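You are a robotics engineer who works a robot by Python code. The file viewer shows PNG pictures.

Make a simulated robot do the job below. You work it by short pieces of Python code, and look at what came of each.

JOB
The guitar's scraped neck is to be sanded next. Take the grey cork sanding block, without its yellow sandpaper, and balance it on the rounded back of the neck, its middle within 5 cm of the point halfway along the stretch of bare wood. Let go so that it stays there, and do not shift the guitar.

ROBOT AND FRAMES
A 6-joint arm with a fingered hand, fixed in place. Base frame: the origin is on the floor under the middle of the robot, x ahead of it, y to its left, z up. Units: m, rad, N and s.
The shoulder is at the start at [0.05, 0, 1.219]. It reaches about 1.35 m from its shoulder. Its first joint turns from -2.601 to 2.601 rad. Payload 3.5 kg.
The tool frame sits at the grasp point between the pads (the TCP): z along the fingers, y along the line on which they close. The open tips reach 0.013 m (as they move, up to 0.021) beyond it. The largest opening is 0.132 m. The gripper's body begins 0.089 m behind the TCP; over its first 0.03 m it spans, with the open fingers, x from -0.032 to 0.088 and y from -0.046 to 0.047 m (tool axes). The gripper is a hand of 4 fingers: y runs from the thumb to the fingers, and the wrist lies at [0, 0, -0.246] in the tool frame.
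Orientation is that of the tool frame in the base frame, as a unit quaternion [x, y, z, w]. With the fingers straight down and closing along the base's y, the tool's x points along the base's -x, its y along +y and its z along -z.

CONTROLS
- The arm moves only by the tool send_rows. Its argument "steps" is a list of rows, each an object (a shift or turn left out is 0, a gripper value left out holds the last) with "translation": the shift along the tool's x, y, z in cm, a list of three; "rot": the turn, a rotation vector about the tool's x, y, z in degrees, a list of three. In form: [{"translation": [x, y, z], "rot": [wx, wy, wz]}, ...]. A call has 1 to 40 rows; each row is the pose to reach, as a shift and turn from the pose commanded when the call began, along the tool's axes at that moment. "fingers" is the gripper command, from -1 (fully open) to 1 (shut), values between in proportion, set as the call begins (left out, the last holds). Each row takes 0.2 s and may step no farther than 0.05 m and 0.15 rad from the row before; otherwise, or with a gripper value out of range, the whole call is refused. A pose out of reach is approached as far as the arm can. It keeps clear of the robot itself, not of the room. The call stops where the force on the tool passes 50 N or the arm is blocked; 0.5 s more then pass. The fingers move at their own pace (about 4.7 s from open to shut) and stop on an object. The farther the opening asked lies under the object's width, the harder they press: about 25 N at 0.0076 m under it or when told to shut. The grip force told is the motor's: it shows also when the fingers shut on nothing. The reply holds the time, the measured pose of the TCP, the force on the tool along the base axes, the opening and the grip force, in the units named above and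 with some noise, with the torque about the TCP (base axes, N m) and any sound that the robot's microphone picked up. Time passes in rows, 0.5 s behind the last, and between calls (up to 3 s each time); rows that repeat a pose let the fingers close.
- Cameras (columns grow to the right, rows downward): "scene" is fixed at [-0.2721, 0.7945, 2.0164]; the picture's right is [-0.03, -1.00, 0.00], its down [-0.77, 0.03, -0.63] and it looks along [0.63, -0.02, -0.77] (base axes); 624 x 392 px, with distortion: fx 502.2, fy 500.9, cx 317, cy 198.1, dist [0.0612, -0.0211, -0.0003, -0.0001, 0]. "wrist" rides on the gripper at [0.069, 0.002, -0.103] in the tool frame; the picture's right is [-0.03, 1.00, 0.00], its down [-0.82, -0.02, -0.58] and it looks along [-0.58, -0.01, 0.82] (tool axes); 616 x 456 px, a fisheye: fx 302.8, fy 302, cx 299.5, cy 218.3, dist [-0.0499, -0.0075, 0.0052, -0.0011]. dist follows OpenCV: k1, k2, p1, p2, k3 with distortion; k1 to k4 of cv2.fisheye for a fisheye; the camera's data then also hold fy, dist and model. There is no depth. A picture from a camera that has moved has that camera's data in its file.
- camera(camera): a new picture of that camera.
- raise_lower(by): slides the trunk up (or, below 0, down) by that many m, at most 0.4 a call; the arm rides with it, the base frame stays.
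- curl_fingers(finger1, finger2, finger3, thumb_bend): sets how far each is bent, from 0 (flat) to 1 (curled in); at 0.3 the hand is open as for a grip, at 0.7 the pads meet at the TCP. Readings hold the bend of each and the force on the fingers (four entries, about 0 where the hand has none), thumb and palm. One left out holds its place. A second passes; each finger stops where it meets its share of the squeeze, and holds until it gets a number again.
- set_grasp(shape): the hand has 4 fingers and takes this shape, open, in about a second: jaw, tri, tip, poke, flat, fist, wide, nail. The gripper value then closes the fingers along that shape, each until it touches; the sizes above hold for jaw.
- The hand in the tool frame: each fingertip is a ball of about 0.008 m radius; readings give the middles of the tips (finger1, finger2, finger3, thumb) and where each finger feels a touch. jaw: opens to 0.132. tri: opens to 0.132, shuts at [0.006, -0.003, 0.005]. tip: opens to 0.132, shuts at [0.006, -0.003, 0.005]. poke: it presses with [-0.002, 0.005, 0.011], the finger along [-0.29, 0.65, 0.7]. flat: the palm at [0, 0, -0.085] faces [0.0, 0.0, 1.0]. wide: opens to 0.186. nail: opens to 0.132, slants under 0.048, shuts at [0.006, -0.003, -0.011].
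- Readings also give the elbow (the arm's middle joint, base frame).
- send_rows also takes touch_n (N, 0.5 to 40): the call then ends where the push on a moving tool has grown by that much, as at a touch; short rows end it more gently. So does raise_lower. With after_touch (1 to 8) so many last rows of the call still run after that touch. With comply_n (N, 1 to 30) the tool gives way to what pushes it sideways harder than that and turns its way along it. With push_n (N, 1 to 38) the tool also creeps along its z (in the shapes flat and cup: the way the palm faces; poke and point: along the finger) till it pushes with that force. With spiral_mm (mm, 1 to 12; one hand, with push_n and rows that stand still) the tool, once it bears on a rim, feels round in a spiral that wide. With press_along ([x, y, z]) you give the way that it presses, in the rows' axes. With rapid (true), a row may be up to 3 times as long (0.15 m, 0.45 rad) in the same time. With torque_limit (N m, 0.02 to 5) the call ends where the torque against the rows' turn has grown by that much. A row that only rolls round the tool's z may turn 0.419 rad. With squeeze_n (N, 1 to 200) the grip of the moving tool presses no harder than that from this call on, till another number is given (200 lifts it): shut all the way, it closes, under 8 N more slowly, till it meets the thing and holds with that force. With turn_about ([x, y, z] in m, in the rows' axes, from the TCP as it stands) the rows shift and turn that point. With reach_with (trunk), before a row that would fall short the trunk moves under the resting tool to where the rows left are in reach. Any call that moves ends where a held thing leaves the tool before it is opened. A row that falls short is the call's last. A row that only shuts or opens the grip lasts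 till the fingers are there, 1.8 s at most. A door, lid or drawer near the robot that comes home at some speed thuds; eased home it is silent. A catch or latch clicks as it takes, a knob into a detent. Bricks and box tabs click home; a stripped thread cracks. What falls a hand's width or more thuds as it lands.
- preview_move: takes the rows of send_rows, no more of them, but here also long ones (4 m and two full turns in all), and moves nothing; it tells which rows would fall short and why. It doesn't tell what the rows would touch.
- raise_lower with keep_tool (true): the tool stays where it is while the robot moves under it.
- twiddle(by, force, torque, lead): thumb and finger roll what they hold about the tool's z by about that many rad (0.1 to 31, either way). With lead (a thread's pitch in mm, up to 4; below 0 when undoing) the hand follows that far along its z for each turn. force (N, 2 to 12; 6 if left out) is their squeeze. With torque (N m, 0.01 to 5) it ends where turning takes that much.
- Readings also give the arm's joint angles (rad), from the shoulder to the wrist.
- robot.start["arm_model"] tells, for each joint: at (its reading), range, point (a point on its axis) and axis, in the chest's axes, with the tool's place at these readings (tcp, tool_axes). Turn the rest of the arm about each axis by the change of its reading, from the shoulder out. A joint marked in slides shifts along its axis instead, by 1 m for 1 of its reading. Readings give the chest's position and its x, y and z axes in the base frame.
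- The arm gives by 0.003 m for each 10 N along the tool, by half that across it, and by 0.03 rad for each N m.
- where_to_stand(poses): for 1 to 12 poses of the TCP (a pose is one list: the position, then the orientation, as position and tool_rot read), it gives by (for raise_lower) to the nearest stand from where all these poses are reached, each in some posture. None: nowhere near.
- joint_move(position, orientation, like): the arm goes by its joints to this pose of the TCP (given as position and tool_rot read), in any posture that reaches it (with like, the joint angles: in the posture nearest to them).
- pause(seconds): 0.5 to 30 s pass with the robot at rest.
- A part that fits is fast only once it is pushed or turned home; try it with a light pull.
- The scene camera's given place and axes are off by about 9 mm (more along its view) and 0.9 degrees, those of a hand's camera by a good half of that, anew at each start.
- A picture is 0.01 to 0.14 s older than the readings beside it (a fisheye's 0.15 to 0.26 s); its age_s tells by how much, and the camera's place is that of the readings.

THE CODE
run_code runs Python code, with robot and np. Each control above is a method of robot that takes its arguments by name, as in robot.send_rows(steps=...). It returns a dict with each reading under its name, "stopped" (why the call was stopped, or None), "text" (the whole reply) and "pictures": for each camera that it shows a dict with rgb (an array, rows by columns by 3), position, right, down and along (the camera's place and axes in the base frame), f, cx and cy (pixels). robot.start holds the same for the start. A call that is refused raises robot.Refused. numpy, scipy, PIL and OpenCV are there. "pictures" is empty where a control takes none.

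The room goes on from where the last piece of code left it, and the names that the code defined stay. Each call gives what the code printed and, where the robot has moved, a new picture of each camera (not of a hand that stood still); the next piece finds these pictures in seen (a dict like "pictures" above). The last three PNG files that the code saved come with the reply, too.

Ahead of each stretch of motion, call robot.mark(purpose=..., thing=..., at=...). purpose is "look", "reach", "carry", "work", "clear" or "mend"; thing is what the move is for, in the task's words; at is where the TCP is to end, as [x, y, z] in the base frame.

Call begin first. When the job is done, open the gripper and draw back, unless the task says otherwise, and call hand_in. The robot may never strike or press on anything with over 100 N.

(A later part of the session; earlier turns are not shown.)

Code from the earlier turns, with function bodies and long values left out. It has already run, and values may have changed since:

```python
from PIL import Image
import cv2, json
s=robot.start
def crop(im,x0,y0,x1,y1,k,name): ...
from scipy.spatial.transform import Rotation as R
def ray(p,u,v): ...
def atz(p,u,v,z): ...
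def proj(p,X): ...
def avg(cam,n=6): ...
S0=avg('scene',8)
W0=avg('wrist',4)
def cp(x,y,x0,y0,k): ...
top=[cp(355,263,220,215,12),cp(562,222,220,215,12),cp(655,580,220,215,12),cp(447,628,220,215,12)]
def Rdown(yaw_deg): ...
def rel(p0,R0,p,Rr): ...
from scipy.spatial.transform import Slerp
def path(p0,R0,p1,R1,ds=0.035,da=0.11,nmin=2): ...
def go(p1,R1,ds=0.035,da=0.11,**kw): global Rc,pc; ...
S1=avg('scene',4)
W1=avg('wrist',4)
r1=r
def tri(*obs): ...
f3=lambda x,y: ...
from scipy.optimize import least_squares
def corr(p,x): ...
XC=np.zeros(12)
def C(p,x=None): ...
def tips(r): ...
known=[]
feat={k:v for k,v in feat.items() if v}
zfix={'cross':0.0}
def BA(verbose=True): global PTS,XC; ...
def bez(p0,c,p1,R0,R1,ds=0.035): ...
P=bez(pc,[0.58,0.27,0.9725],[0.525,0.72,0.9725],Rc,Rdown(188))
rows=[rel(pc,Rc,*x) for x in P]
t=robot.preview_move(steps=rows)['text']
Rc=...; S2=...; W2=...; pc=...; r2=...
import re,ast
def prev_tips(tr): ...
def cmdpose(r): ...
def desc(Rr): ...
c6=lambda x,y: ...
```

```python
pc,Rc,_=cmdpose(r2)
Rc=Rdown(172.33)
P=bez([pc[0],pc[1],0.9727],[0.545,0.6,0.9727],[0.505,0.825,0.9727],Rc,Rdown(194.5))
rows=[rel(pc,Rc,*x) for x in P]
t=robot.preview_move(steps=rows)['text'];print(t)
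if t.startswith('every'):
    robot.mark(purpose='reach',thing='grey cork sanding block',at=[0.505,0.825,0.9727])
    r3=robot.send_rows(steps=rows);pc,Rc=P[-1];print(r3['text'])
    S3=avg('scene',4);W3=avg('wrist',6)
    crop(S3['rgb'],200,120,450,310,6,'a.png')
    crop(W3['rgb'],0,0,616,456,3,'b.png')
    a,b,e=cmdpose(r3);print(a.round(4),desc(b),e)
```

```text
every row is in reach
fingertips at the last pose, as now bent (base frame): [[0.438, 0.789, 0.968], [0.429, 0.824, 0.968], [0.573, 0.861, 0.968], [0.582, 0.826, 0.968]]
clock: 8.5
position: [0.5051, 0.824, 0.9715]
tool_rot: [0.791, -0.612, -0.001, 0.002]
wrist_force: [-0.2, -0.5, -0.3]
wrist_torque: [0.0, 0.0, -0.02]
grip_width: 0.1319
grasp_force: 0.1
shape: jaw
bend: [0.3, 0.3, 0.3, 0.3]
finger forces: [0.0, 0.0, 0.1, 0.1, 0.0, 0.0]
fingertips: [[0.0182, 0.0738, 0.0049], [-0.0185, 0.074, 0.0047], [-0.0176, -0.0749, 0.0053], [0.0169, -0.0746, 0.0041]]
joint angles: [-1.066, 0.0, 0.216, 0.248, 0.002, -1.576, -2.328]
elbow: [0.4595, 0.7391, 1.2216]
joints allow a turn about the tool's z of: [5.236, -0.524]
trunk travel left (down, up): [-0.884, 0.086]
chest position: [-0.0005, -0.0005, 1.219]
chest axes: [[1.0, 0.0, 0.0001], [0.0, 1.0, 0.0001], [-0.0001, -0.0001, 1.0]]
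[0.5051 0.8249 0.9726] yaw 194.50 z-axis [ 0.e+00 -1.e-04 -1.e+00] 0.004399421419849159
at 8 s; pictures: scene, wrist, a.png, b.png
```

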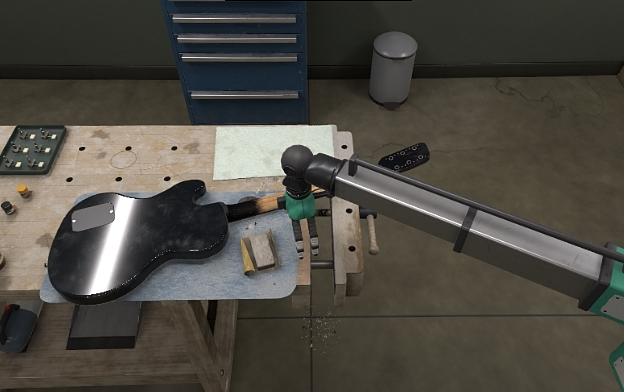

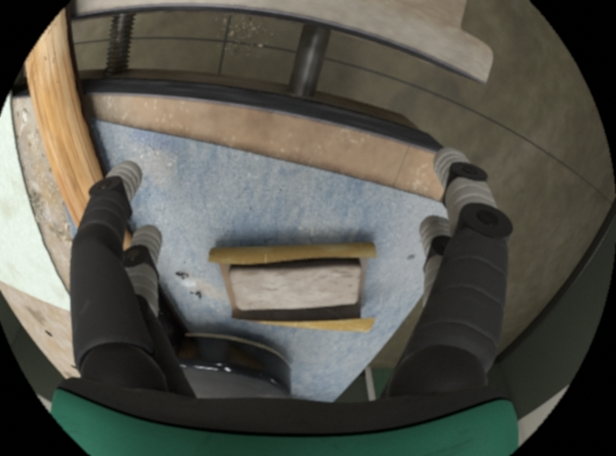

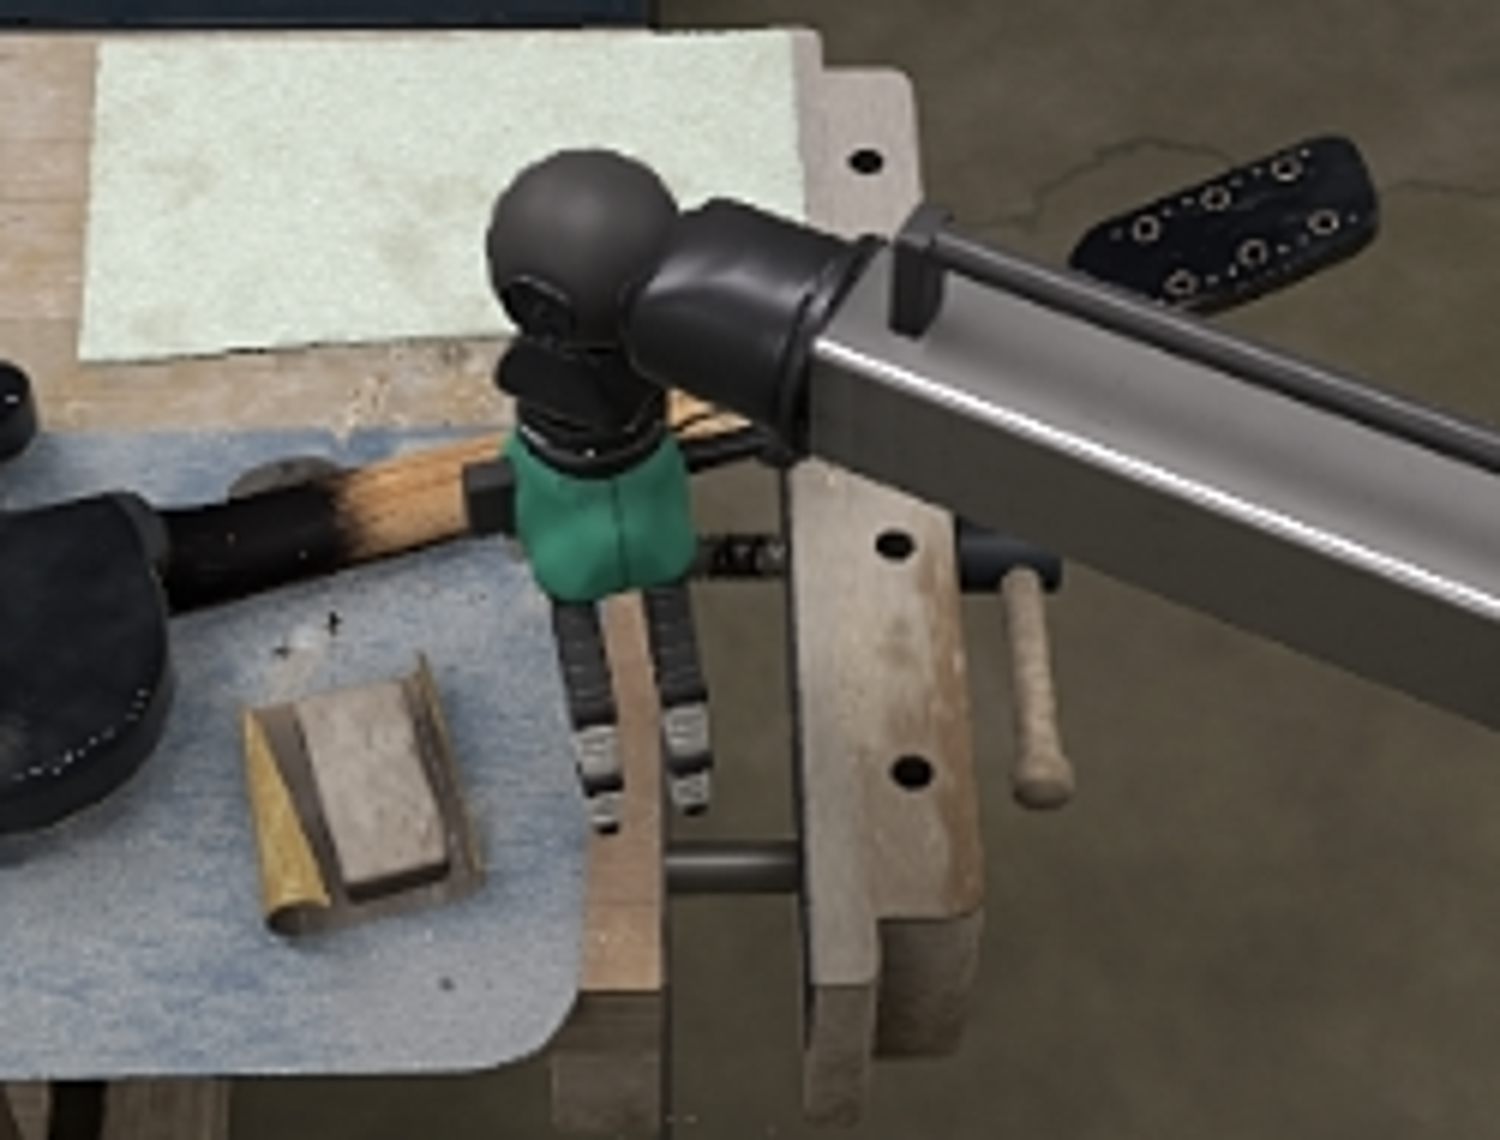

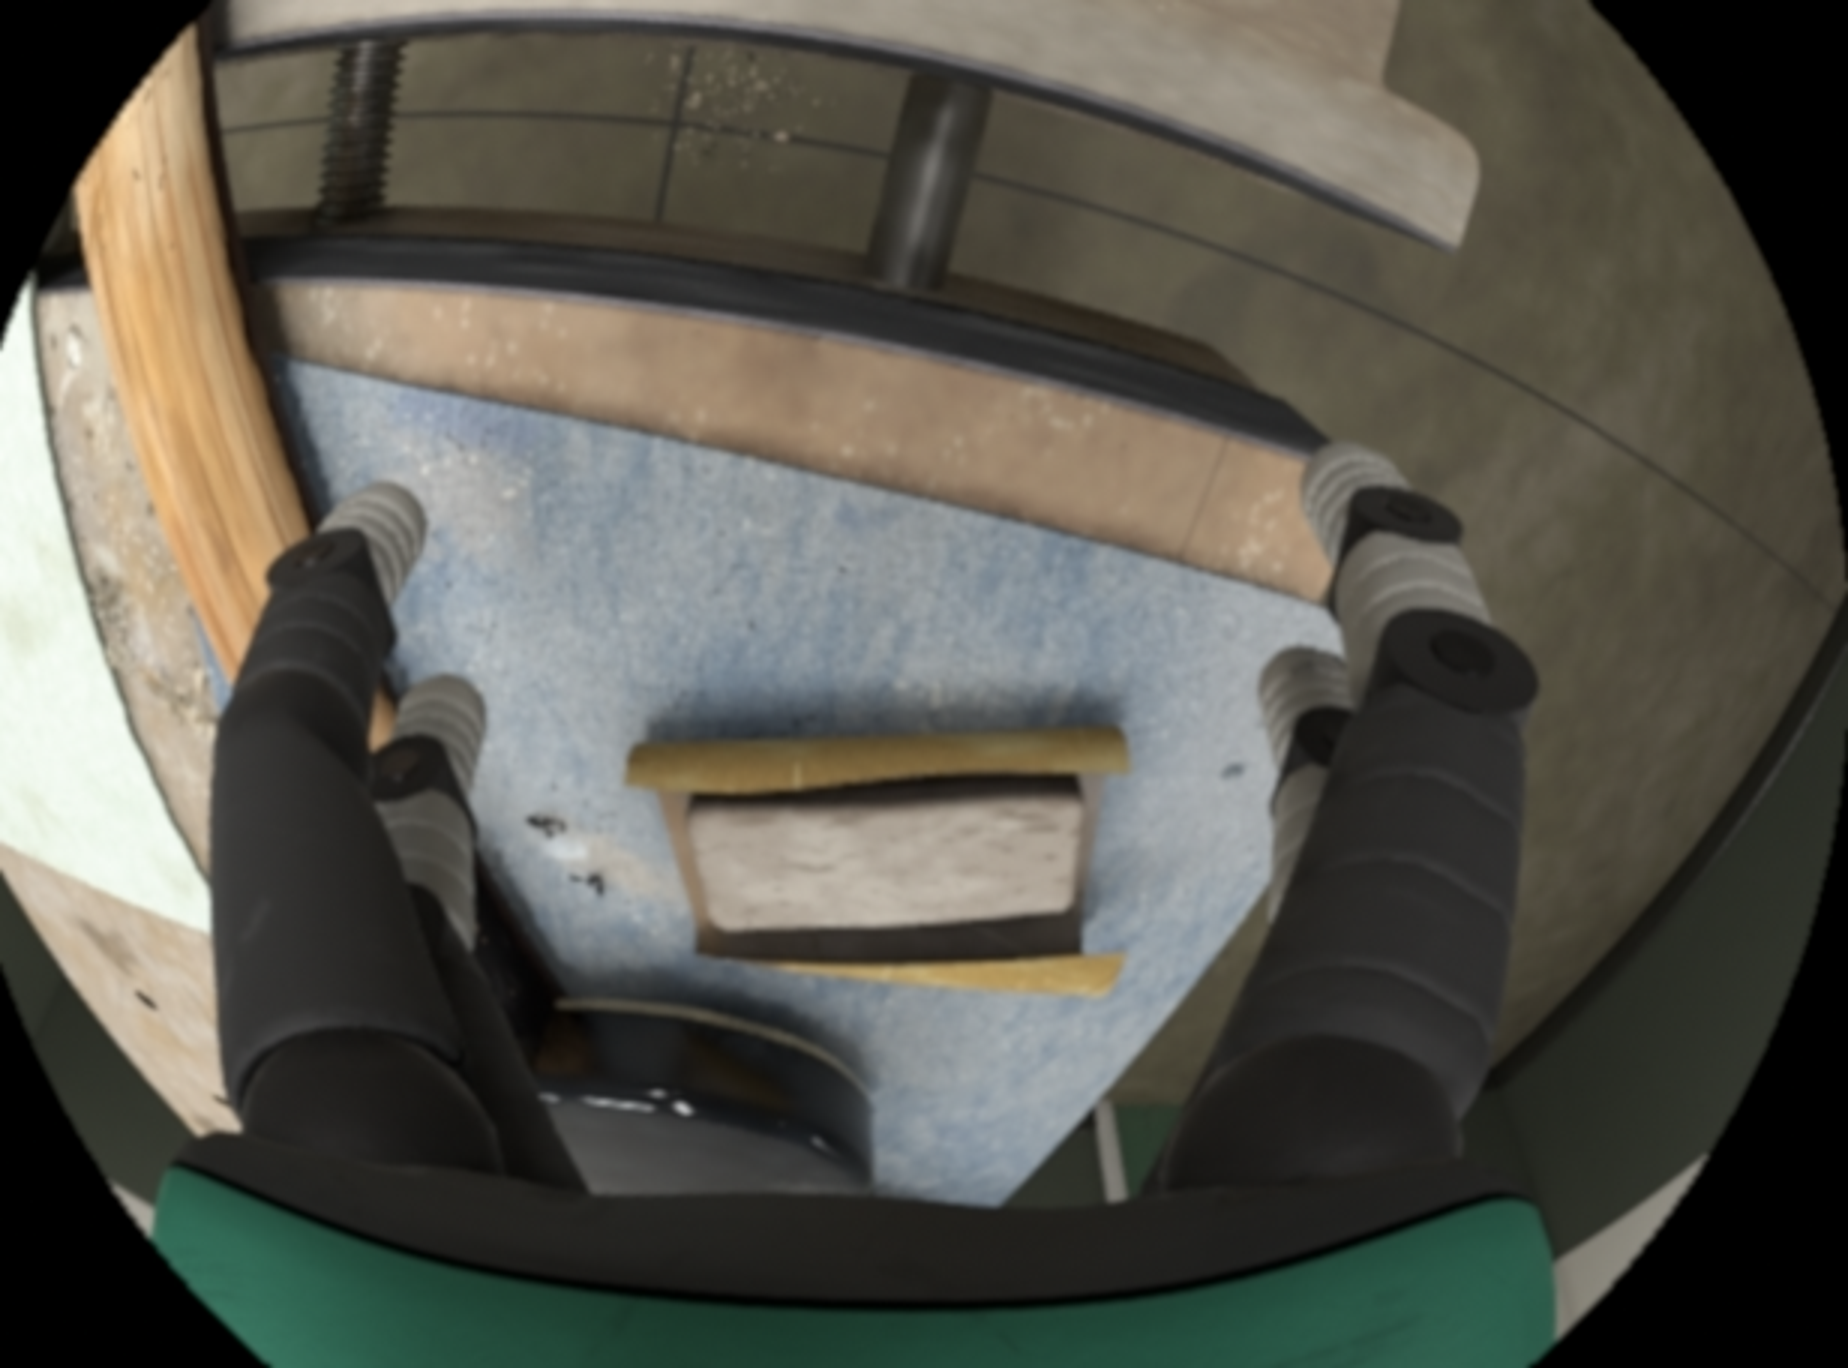

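```python
c12=lambda x,y:cp(x,y,220,215,12)
feat['cross'].append((W3,f3(677,123)))
feat['m1']=[(S0,c12(427,104)),(W3,f3(547,824))]
feat['m2']=[(S0,c12(323,161)),(W3,f3(592,882))]
feat['m3']=[(S0,c12(653,827)),(W3,f3(1232,770))]
feat['bA']=[(S0,c12(352,262),0.7),(W3,f3(711,934),1.2)]
feat['bB']=[(S0,c12(562,220),0.7),(W3,f3(684,806),1.2)]
feat['bC']=[(S0,c12(657,578),0.7),(W3,f3(1084,792),1.2)]
feat['bD']=[(S0,c12(447,630),0.7),(W3,f3(1073,910),1.2)]
feat['pR1']=[(S0,c12(603,162),1),(W3,f3(626,784),1.5)]
feat['pL2']=[(S0,c12(420,672),1),(W3,f3(1125,955),1.5)]
for uv,X in zip([(691,797),(604,815)],tips(r3)): known.append((S3,c6(*uv),X,0.8))
BA()
B=np.array([PTS[k] for k in('bA','bB','bC','bD')]);print(B.mean(0),[np.linalg.norm(B[i]-B[(i+1)%4]).round(4) for i in range(4)])
d=B[2]+B[3]-B[0]-B[1];print(np.degrees(np.arctan2(d[1],d[0]))%360)
def ortho(p,c,yaw,z,hw,hh,res=0.00025):
    # picture right = tool y, picture down = -tool x
    M=Rdown(yaw).as_matrix();a=np.arange(-hw,hw,res);b=np.arange(-hh,hh,res)
    A,Bb=np.meshgrid(a,b);X=np.array([c[0],c[1],z])+A[...,None]*M[:,1]-Bb[...,None]*M[:,0]
    uv=proj(C(p),X.reshape(-1,3)).reshape(*A.shape,2).astype(np.float32)
    im=cv2.remap(np.asarray(p['rgb']).astype(np.float32),uv[...,0],uv[...,1],cv2.INTER_CUBIC).clip(0,255).astype(np.uint8)
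    for k in np.arange(-0.3,0.3,0.01):
        for j in np.arange(-0.3,0.3,0.01):
            cv2.circle(im,(int(round((k+hw)/res)),int(round((j+hh)/res))),3 if abs(k)<1e-6 or abs(j)<1e-6 else 1,(255,0,0),-1)
    return im
Image.fromarray(np.vstack([ortho(W3,B.mean(0),194.5,B.mean(0)[2],0.09,0.07),ortho(S0,B.mean(0),194.5,B.mean(0)[2],0.09,0.07)])).save('a.png')
crop(W3['rgb'],195,225,395,345,8,'b.png')
```

```text
k radial [-0.6 -0.1]; k radial [-0.2 -0. ]; k radial [0.6 0.6]; k radial [ 0.2 -0.2]; k radial [ 0.  -0.2]; k radial [-0.  -0.1]; k fisheye [0.8 0.4]; k fisheye [ 1.  -0.1]; k fisheye [ 0.1 -2.8]; k fisheye [0.9 3.6]; k radial [-0.5 -0.1]; k radial [-0.3 -0.5]; k radial [ 0.3 -0.2]; k radial [0.5 0.1]; 
 h1 [0.493  0.6902 0.9009] [[0.0, 0.1], [-0.1, 0.1]]
 h2 [0.6215 0.6908 0.9018] [[-0.0, 0.0], [0.2, 0.7], [0.1, -0.4]]
 cross [ 7.500e-01  8.012e-01 -1.000e-04] [[-0.0, 0.0], [0.2, -0.3], [0.1, 0.6], [0.4, -0.4], [-0.5, -0.4]]
 mark [0.6843 0.7232 0.9263] [[0.1, 0.4], [-0.1, -0.0], [-0.2, 0.7]]
 t1 [0.7699 0.477  0.9635] [[0.1, -0.1], [0.1, -0.0]]
 t2 [0.8068 0.4899 0.9637] [[0.0, -0.0], [0.0, -0.0]]
 m1 [0.5716 0.9488 0.9104] [[0.2, 0.6], [-0.5, 0.3]]
 m2 [0.5584 0.972  0.9093] [[0.0, 0.1], [-0.1, 0.1]]
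 m3 [0.387  0.8919 0.9066] [[-0.2, -0.1], [0.1, -0.1]]
 bA [0.5194 0.9618 0.9277] [[-0.3, -0.6], [0.5, -0.4]]
 bB [0.5303 0.9159 0.9246] [[-0.0, -0.1], [0.0, -0.0]]
 bC [0.4362 0.8913 0.9247] [[0.0, 0.0], [-0.0, 0.0]]
 bD [0.4232 0.9344 0.9256] [[0.1, 0.1], [-0.1, 0.1]]
 pR1 [0.5442 0.9076 0.9289] [[-0.2, -0.4], [0.2, -0.2]]
 pL2 [0.4072 0.9388 0.9367] [[-0.2, -0.2], [0.2, -0.2]]
XC [-0.0032 -0.0062  0.015   0.0118 -0.0093 -0.0135  0.0048  0.0027 -0.005
  0.005   0.0107  0.0131]
[0.47727855 0.9258416  0.9256698 ] [np.float64(0.0473), np.float64(0.0973), np.float64(0.045), np.float64(0.1)]
195.28232669133706
at 8 s; pictures: a.png, b.png
```

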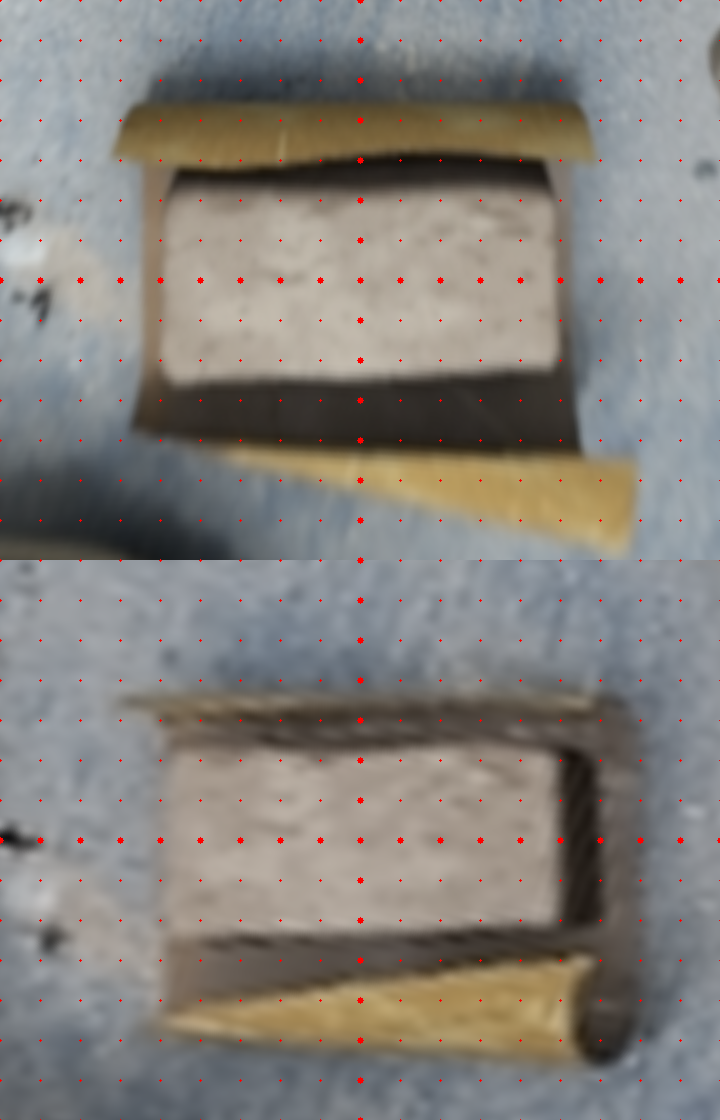

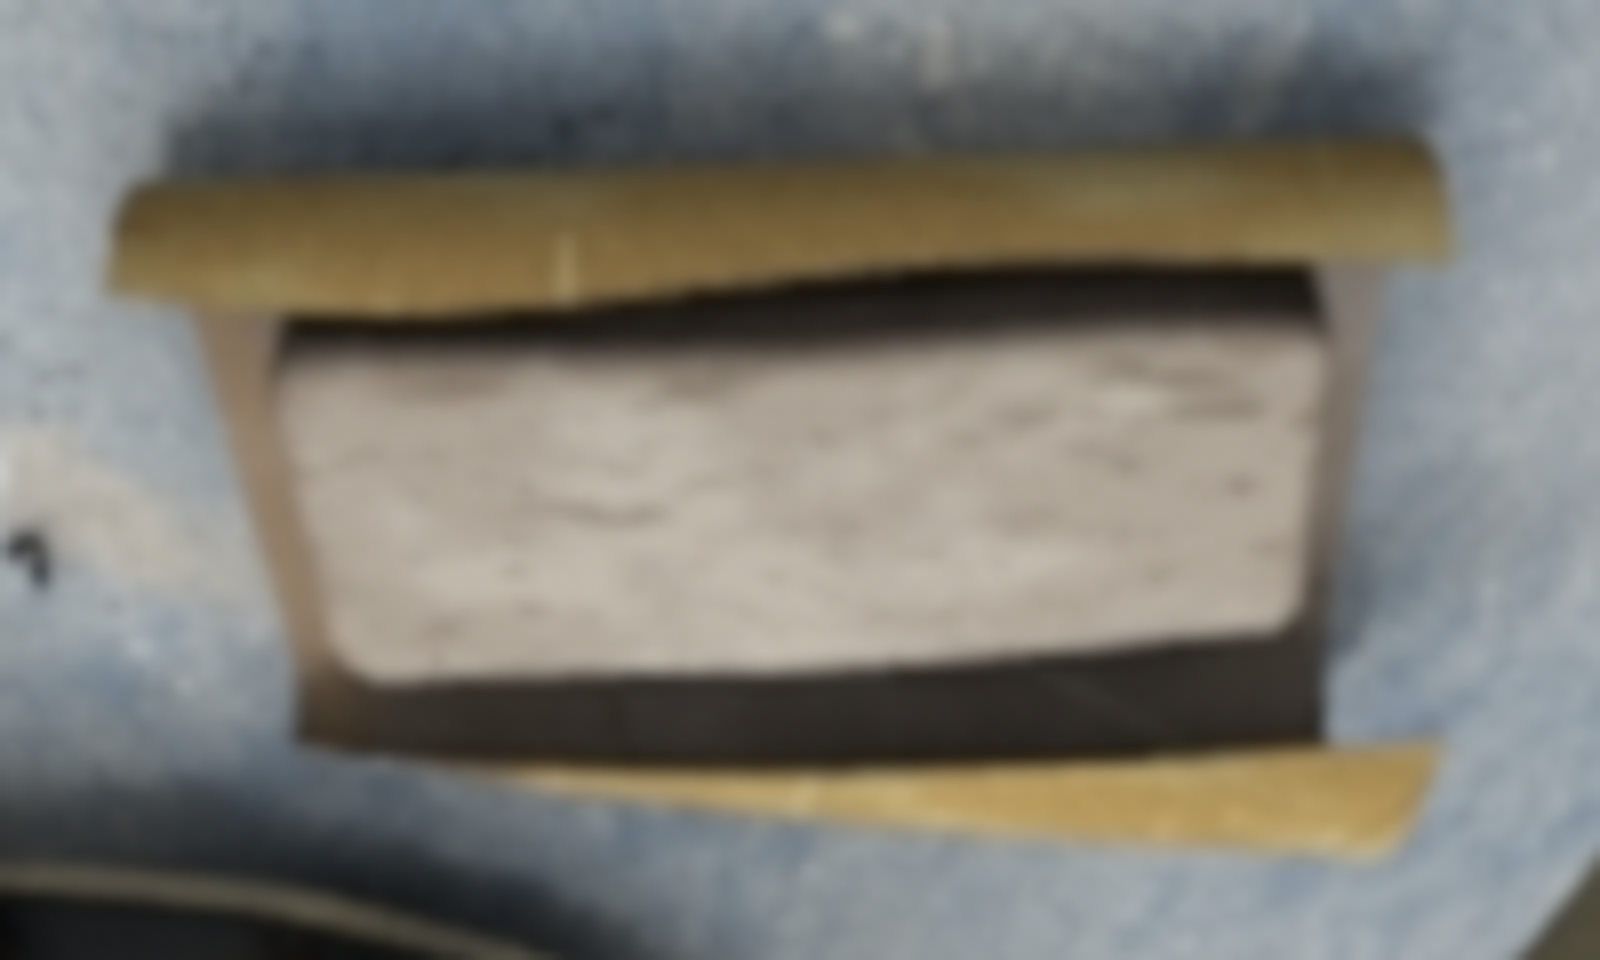

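```python
robot.mark(purpose='reach',thing='grey cork sanding block',at=[0.4775,0.925,0.9727])
r4=go([0.4775,0.925,0.9727],Rdown(195.4),ds=0.025,fingers=-0.8)
S4=avg('scene',4);W4=avg('wrist',6)
crop(S4['rgb'],220,215,300,290,12,'a.png')
crop(W4['rgb'],0,0,616,456,3,'b.png')
Image.fromarray(np.vstack([ortho(W4,B.mean(0),195.4,B.mean(0)[2],0.09,0.07),ortho(W3,B.mean(0),195.4,B.mean(0)[2],0.09,0.07)])).save('c.png')
```

```text
clock: 10.1
position: [0.4773, 0.9249, 0.973]
tool_rot: [0.796, -0.605, 0.0, 0.003]
wrist_force: [0.2, 0.0, -0.6]
wrist_torque: [0.03, -0.01, -0.03]
grip_width: 0.1182
grasp_force: 0.0
shape: jaw
bend: [0.34, 0.34, 0.34, 0.34]
finger forces: [0.1, 0.0, 0.0, 0.0, 0.0, 0.1]
fingertips: [[0.0185, 0.0674, 0.0057], [-0.0178, 0.0672, 0.0048], [-0.0182, -0.0666, 0.0049], [0.0183, -0.0674, 0.0046]]
joint angles: [-1.138, 0.0, 0.255, 0.286, 0.002, -1.576, -2.274]
elbow: [0.4389, 0.8347, 1.2176]
joints allow a turn about the tool's z of: [5.236, -0.698]
trunk travel left (down, up): [-0.884, 0.086]
chest position: [-0.0004, -0.0004, 1.219]
chest axes: [[1.0, 0.0, 0.0], [0.0, 1.0, 0.0001], [0.0, -0.0001, 1.0]]
at 10 s; pictures: scene, wrist, a.png, b.png, c.png
```

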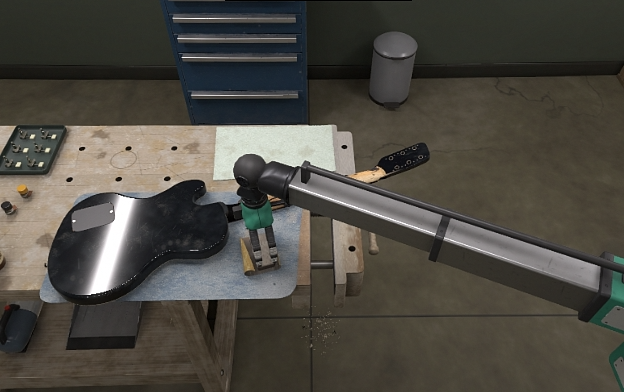

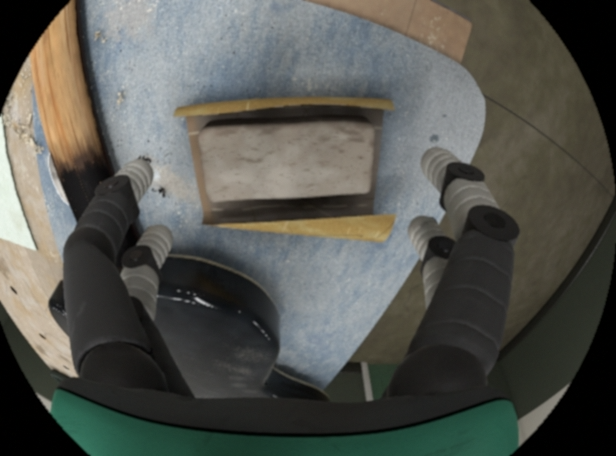

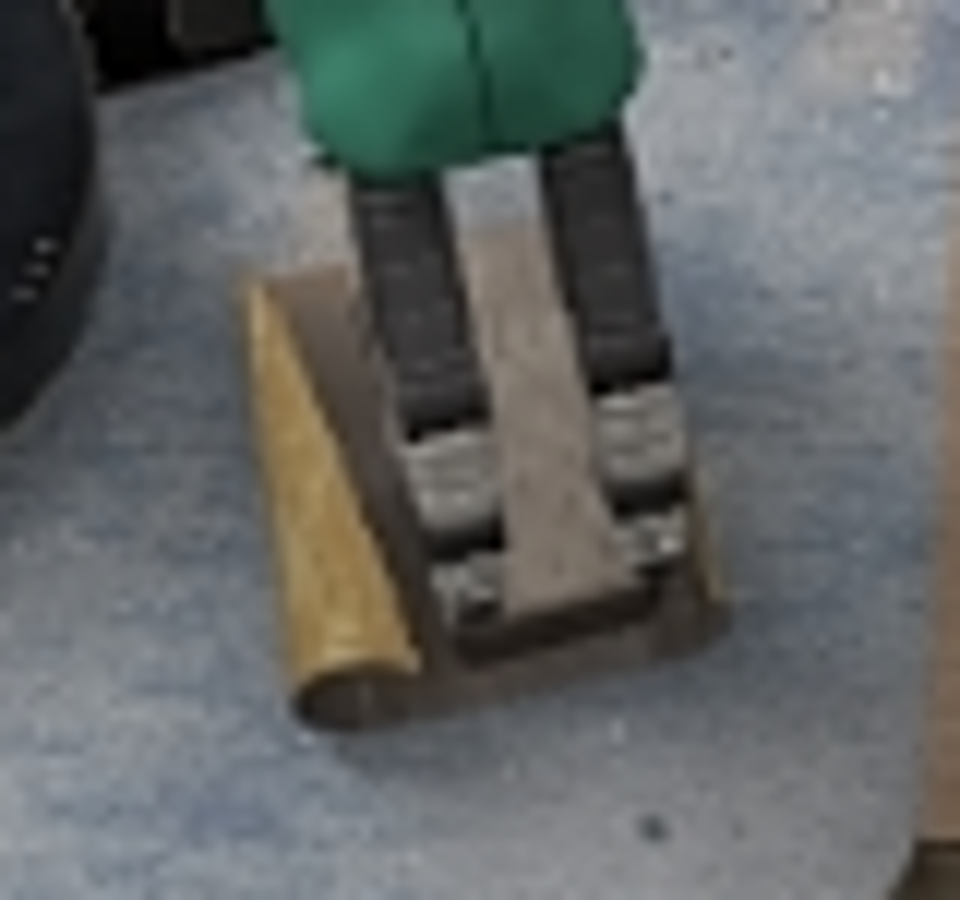

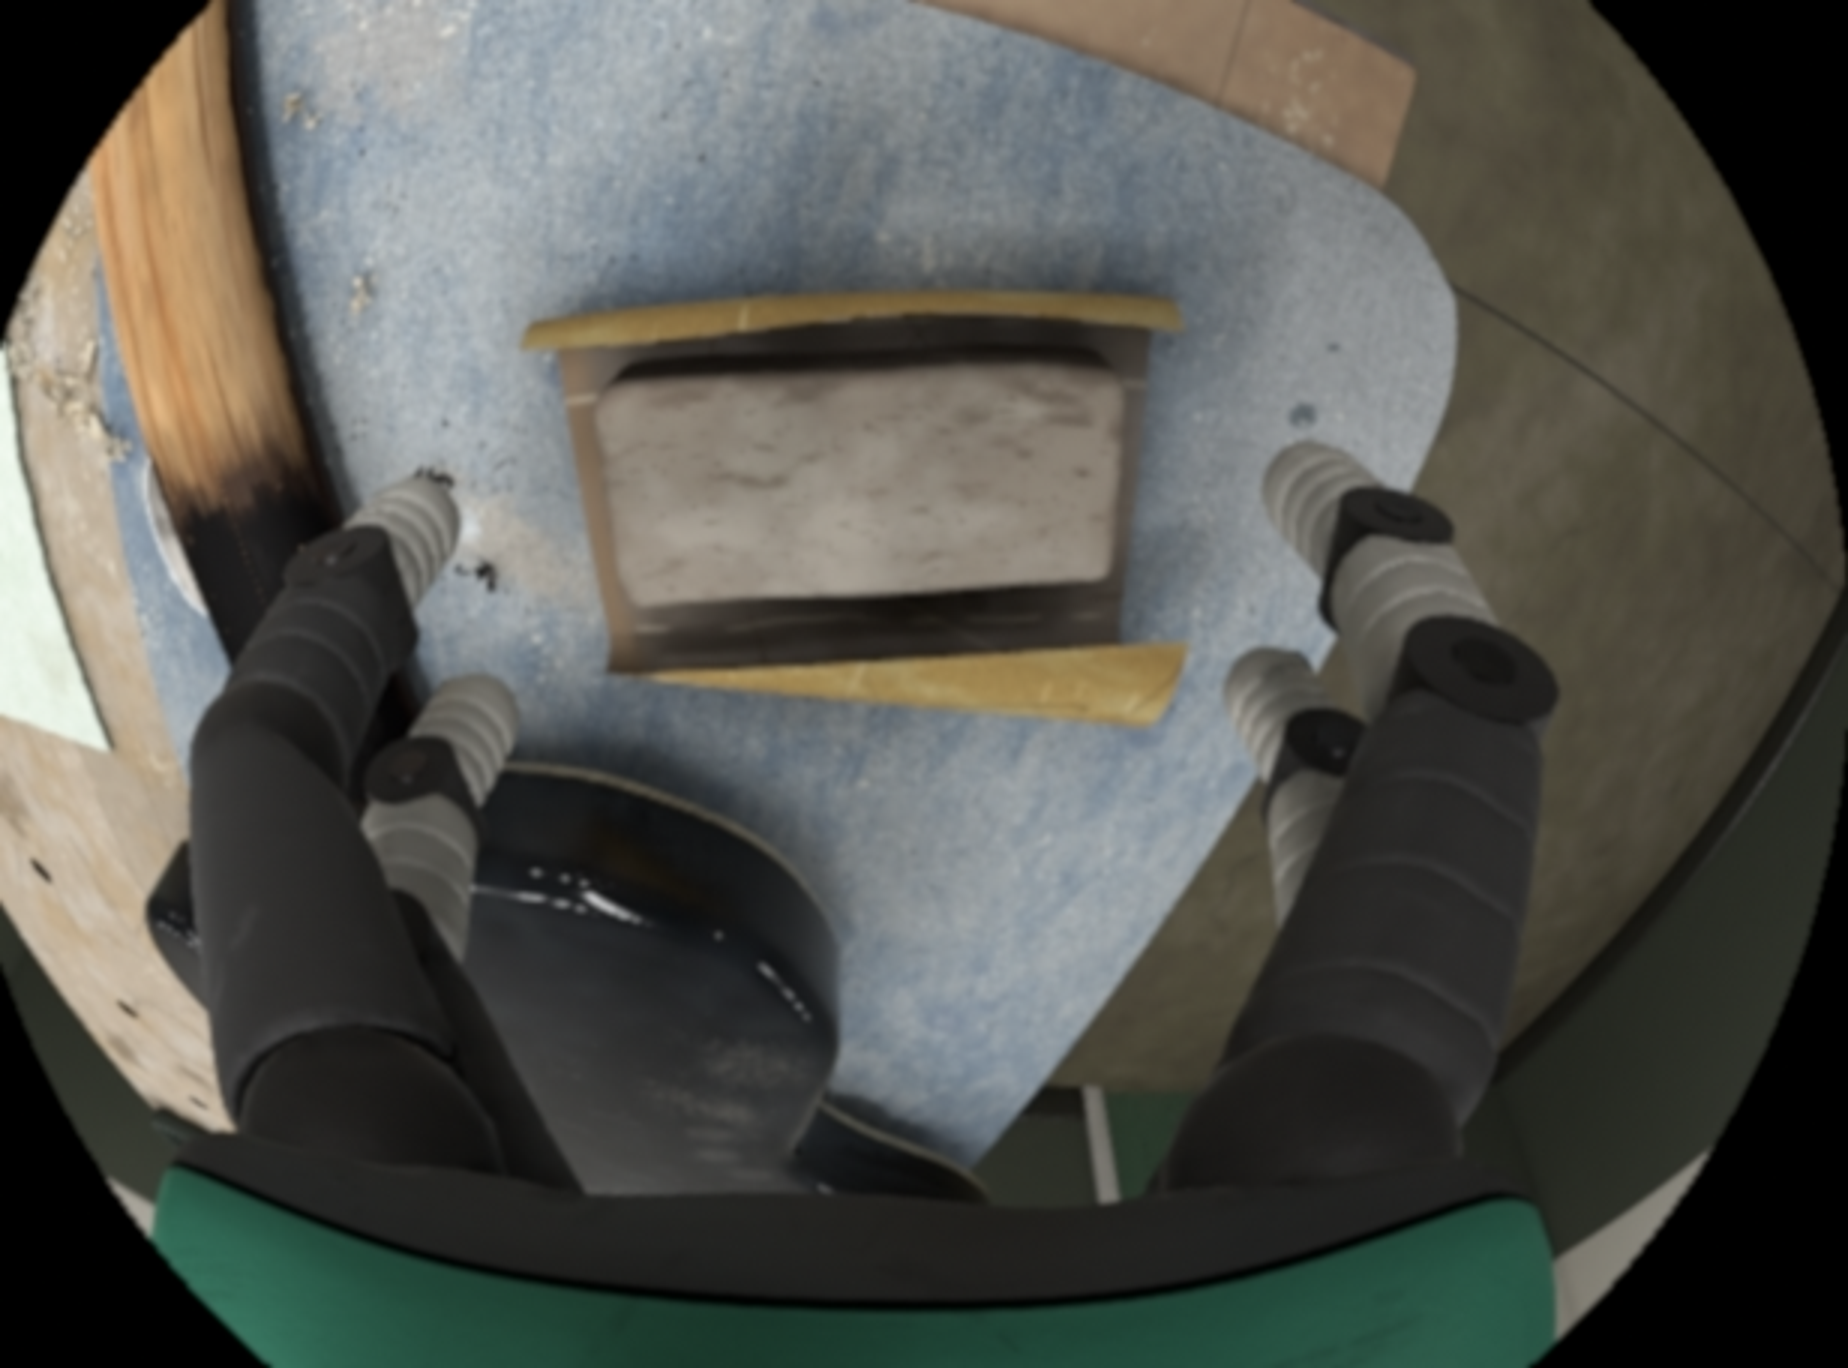

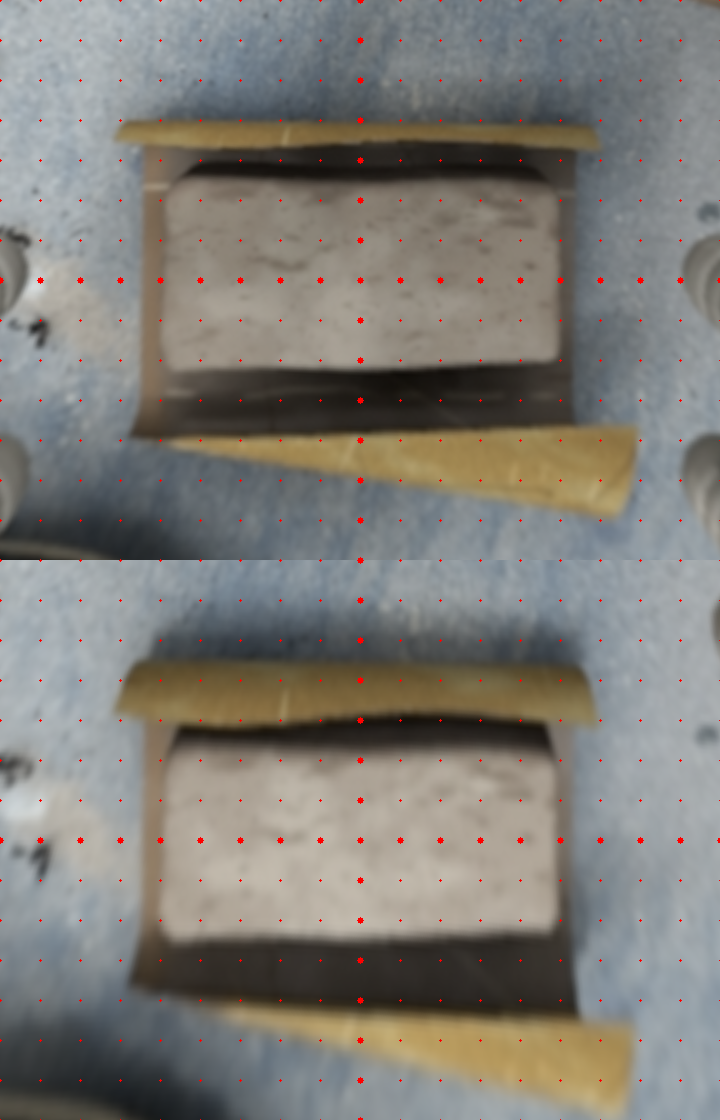

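```python
feat['m1'].append((W4,f3(434,477),1.2))
feat['m2'].append((W4,f3(484,573)))
feat['m3'].append((W4,f3(1302,414)))
feat['bA'].append((W4,f3(627,609),1.5));feat['bB'].append((W4,f3(596,385),1.5));feat['bC'].append((W4,f3(1126,367),1.5));feat['bD'].append((W4,f3(1110,579),1.5))
feat['pR1'].append((W4,f3(523,347),1));feat['pL2'].append((W4,f3(1187,645),1))
feat['pR2']=[(S0,c12(722,603),1.5),(W3,f3(1129,772),1),(W4,f3(1183,330),1)]
feat['pR3']=[(W3,f3(798,790),1),(W4,f3(743,331),1)]
c8=lambda x,y:cp(x,y,195,225,8)
feat['s1']=[(W3,c8(1240,485)),(W4,f3(1082,472))]
feat['s2']=[(W3,c8(622,518)),(W4,f3(765,483))]
feat['s3']=[(W3,f3(842,570)),(W4,f3(800,97))]
feat['s4']=[(W3,f3(751,626)),(W4,f3(700,157))]
feat['s5']=[(W3,f3(1183,558)),(W4,f3(1219,104))]
feat['corner']=[(S2,c6(660,991)),(W4,f3(1416,72))]
for uv,X in zip([(1311,489),(1268,690),(477,717),(412,526)],tips(r4)): known.append((W4,f3(*uv),X,2))
BA()
B=np.array([PTS[k] for k in('bA','bB','bC','bD')]);print(B.mean(0),[np.linalg.norm(B[i]-B[(i+1)%4]).round(4) for i in range(4)])
d=B[2]+B[3]-B[0]-B[1];print(np.degrees(np.arctan2(d[1],d[0]))%360)
for k in ('bA','bB','bC','bD','pR1','pR2','pR3','pL2','m1','m3'): print(k,Rc.inv().apply(PTS[k]-pc).round(4))
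```

```text
k radial [-0.5 -0.3]; k radial [-0.1 -0.2]; k radial [0.7 0.4]; k radial [ 0.3 -0.3]; k radial [ 0.1 -0.3]; k radial [ 0.  -0.3]; k fisheye [ 2.8 -0. ]; k fisheye [2.7 0.1]; k fisheye [-0.9 -2.6]; k fisheye [-0.3  3.1]; k radial [-0.4 -0. ]; k radial [-0.3 -0.4]; k radial [ 0. -0.]; k radial [0.2 0.3]; k fisheye [-0.9 -0.2]; k fisheye [-0.2 -0.4]; k fisheye [ 0.7 -0.8]; k fisheye [0.4 0.7]; 
 h1 [0.4942 0.6894 0.8996] [[0.1, 0.1], [-0.1, 0.2]]
 h2 [0.6218 0.6901 0.901 ] [[-0.1, 0.1], [0.5, 0.8], [-0.1, -0.5]]
 cross [ 0.75    0.7992 -0.    ] [[-0.2, 0.1], [0.1, -0.1], [0.0, 0.7], [0.3, -0.5], [-0.4, -0.8]]
 mark [0.6847 0.7225 0.9249] [[0.0, 0.5], [0.0, 0.0], [-0.7, 0.5]]
 t1 [0.7687 0.4771 0.9633] [[-0.0, 0.1], [-0.1, 0.0]]
 t2 [0.8055 0.4899 0.9635] [[-0.1, 0.2], [-0.2, 0.0]]
 m1 [0.5706 0.9464 0.9116] [[0.5, 0.7], [-0.3, 0.1], [-0.4, 0.7]]
 m2 [0.5578 0.9696 0.9101] [[0.3, 0.2], [-0.1, -0.2], [-0.0, 0.3]]
 m3 [0.3882 0.8906 0.9073] [[-0.1, -0.4], [0.7, -0.5], [-0.4, 0.3]]
 bA [0.5189 0.9599 0.928 ] [[-0.2, -0.5], [1.0, -0.5], [-0.7, 0.2]]
 bB [0.5299 0.914  0.9257] [[0.1, -0.1], [0.3, -0.2], [-0.3, 0.3]]
 bC [0.437  0.8895 0.9258] [[0.2, -0.3], [0.8, -0.4], [-0.8, 0.7]]
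 bD [0.4244 0.9325 0.9258] [[0.3, -0.1], [0.0, -0.5], [-0.1, 0.8]]
 pR1 [0.544  0.9072 0.9289] [[-0.6, -0.3], [0.1, 0.0], [0.0, -0.1]]
 pL2 [0.4081 0.937  0.937 ] [[0.0, -0.3], [0.8, -0.4], [-0.2, 0.1]]
 pR2 [0.4305 0.8784 0.9298] [[-1.0, -1.1], [0.8, -0.1], [-0.5, 0.0]]
 pR3 [0.504  0.8977 0.9308] [[0.4, -0.1], [-0.3, 0.0]]
 s1 [0.4392 0.9102 0.9288] [[0.5, 0.1], [-0.3, -0.0]]
 s2 [0.4951 0.9263 0.9283] [[0.0, -0.0], [-0.0, 0.0]]
 s3 [0.5045 0.8551 0.9048] [[-2.3, 0.2], [1.9, -0.1]]
 s4 [0.5208 0.8702 0.9098] [[-0.0, 0.0], [0.0, -0.0]]
 s5 [0.4293 0.8332 0.9077] [[0.4, 0.1], [-0.3, -0.0]]
 corner [0.3852 0.8025 0.9013] [[-0.3, 0.1], [0.1, -0.2]]
XC [-0.0053 -0.0068  0.0199  0.0113 -0.0071 -0.0137  0.0045  0.0029 -0.0034
  0.0067  0.0108  0.0126]
[0.47757021 0.9239909  0.92632557] [np.float64(0.0472), np.float64(0.0961), np.float64(0.0448), np.float64(0.0984)]
195.4511113518863
bA [-0.0226 -0.0492  0.0447]
bB [ 0.0245 -0.0476  0.047 ]
bC [0.0234 0.0485 0.0469]
bD [-0.0214  0.0492  0.0469]
pR1 [ 0.0348 -0.0594  0.0438]
pR2 [0.0324 0.0577 0.0429]
pR3 [ 0.0334 -0.0183  0.0419]
pL2 [-0.0299  0.0637  0.0357]
m1 [ 0.0041 -0.0954  0.0611]
m3 [0.0095 0.0952 0.0654]
at 10 s; pictures: none, as the robot has not moved
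```

```python
del feat['s3']
robot.mark(purpose='reach',thing='grey cork sanding block',at=[0.4775,0.925,0.9245])
r5=robot.raise_lower(by=-0.0482,touch_n=2.5);print(r5['text'])
S5=avg('scene',4);W5=avg('wrist',6)
crop(S5['rgb'],220,215,300,290,12,'a.png')
crop(W5['rgb'],0,0,616,456,3,'b.png')
a,b,e=cmdpose(r5);print(a.round(4),desc(b),e)
```

```text
clock: 13.6
position: [0.4781, 0.9262, 0.9242]
tool_rot: [0.796, -0.606, 0.0, 0.003]
wrist_force: [-0.2, 0.0, 0.9]
wrist_torque: [-0.01, 0.0, 0.0]
grip_width: 0.1182
grasp_force: 0.1
shape: jaw
bend: [0.34, 0.34, 0.34, 0.34]
finger forces: [0.1, 0.0, 0.0, 0.0, 0.1, 0.0]
fingertips: [[0.0185, 0.0674, 0.0057], [-0.0178, 0.0672, 0.0048], [-0.0182, -0.0666, 0.0049], [0.0183, -0.0674, 0.0046]]
joint angles: [-1.138, 0.0, 0.255, 0.286, 0.002, -1.576, -2.274]
elbow: [0.4369, 0.8331, 1.1683]
trunk travel left (down, up): [-0.836, 0.134]
chest position: [0.0003, 0.0003, 1.1697]
chest axes: [[1.0, 0.0, 0.0], [0.0, 1.0, -0.0001], [0.0, 0.0001, 1.0]]
[0.4782 0.9258 0.9242] yaw 195.40 z-axis [ 1.e-04 -3.e-04 -1.e+00] 0.003324173713820157
at 14 s; pictures: scene, wrist, a.png, b.png
```

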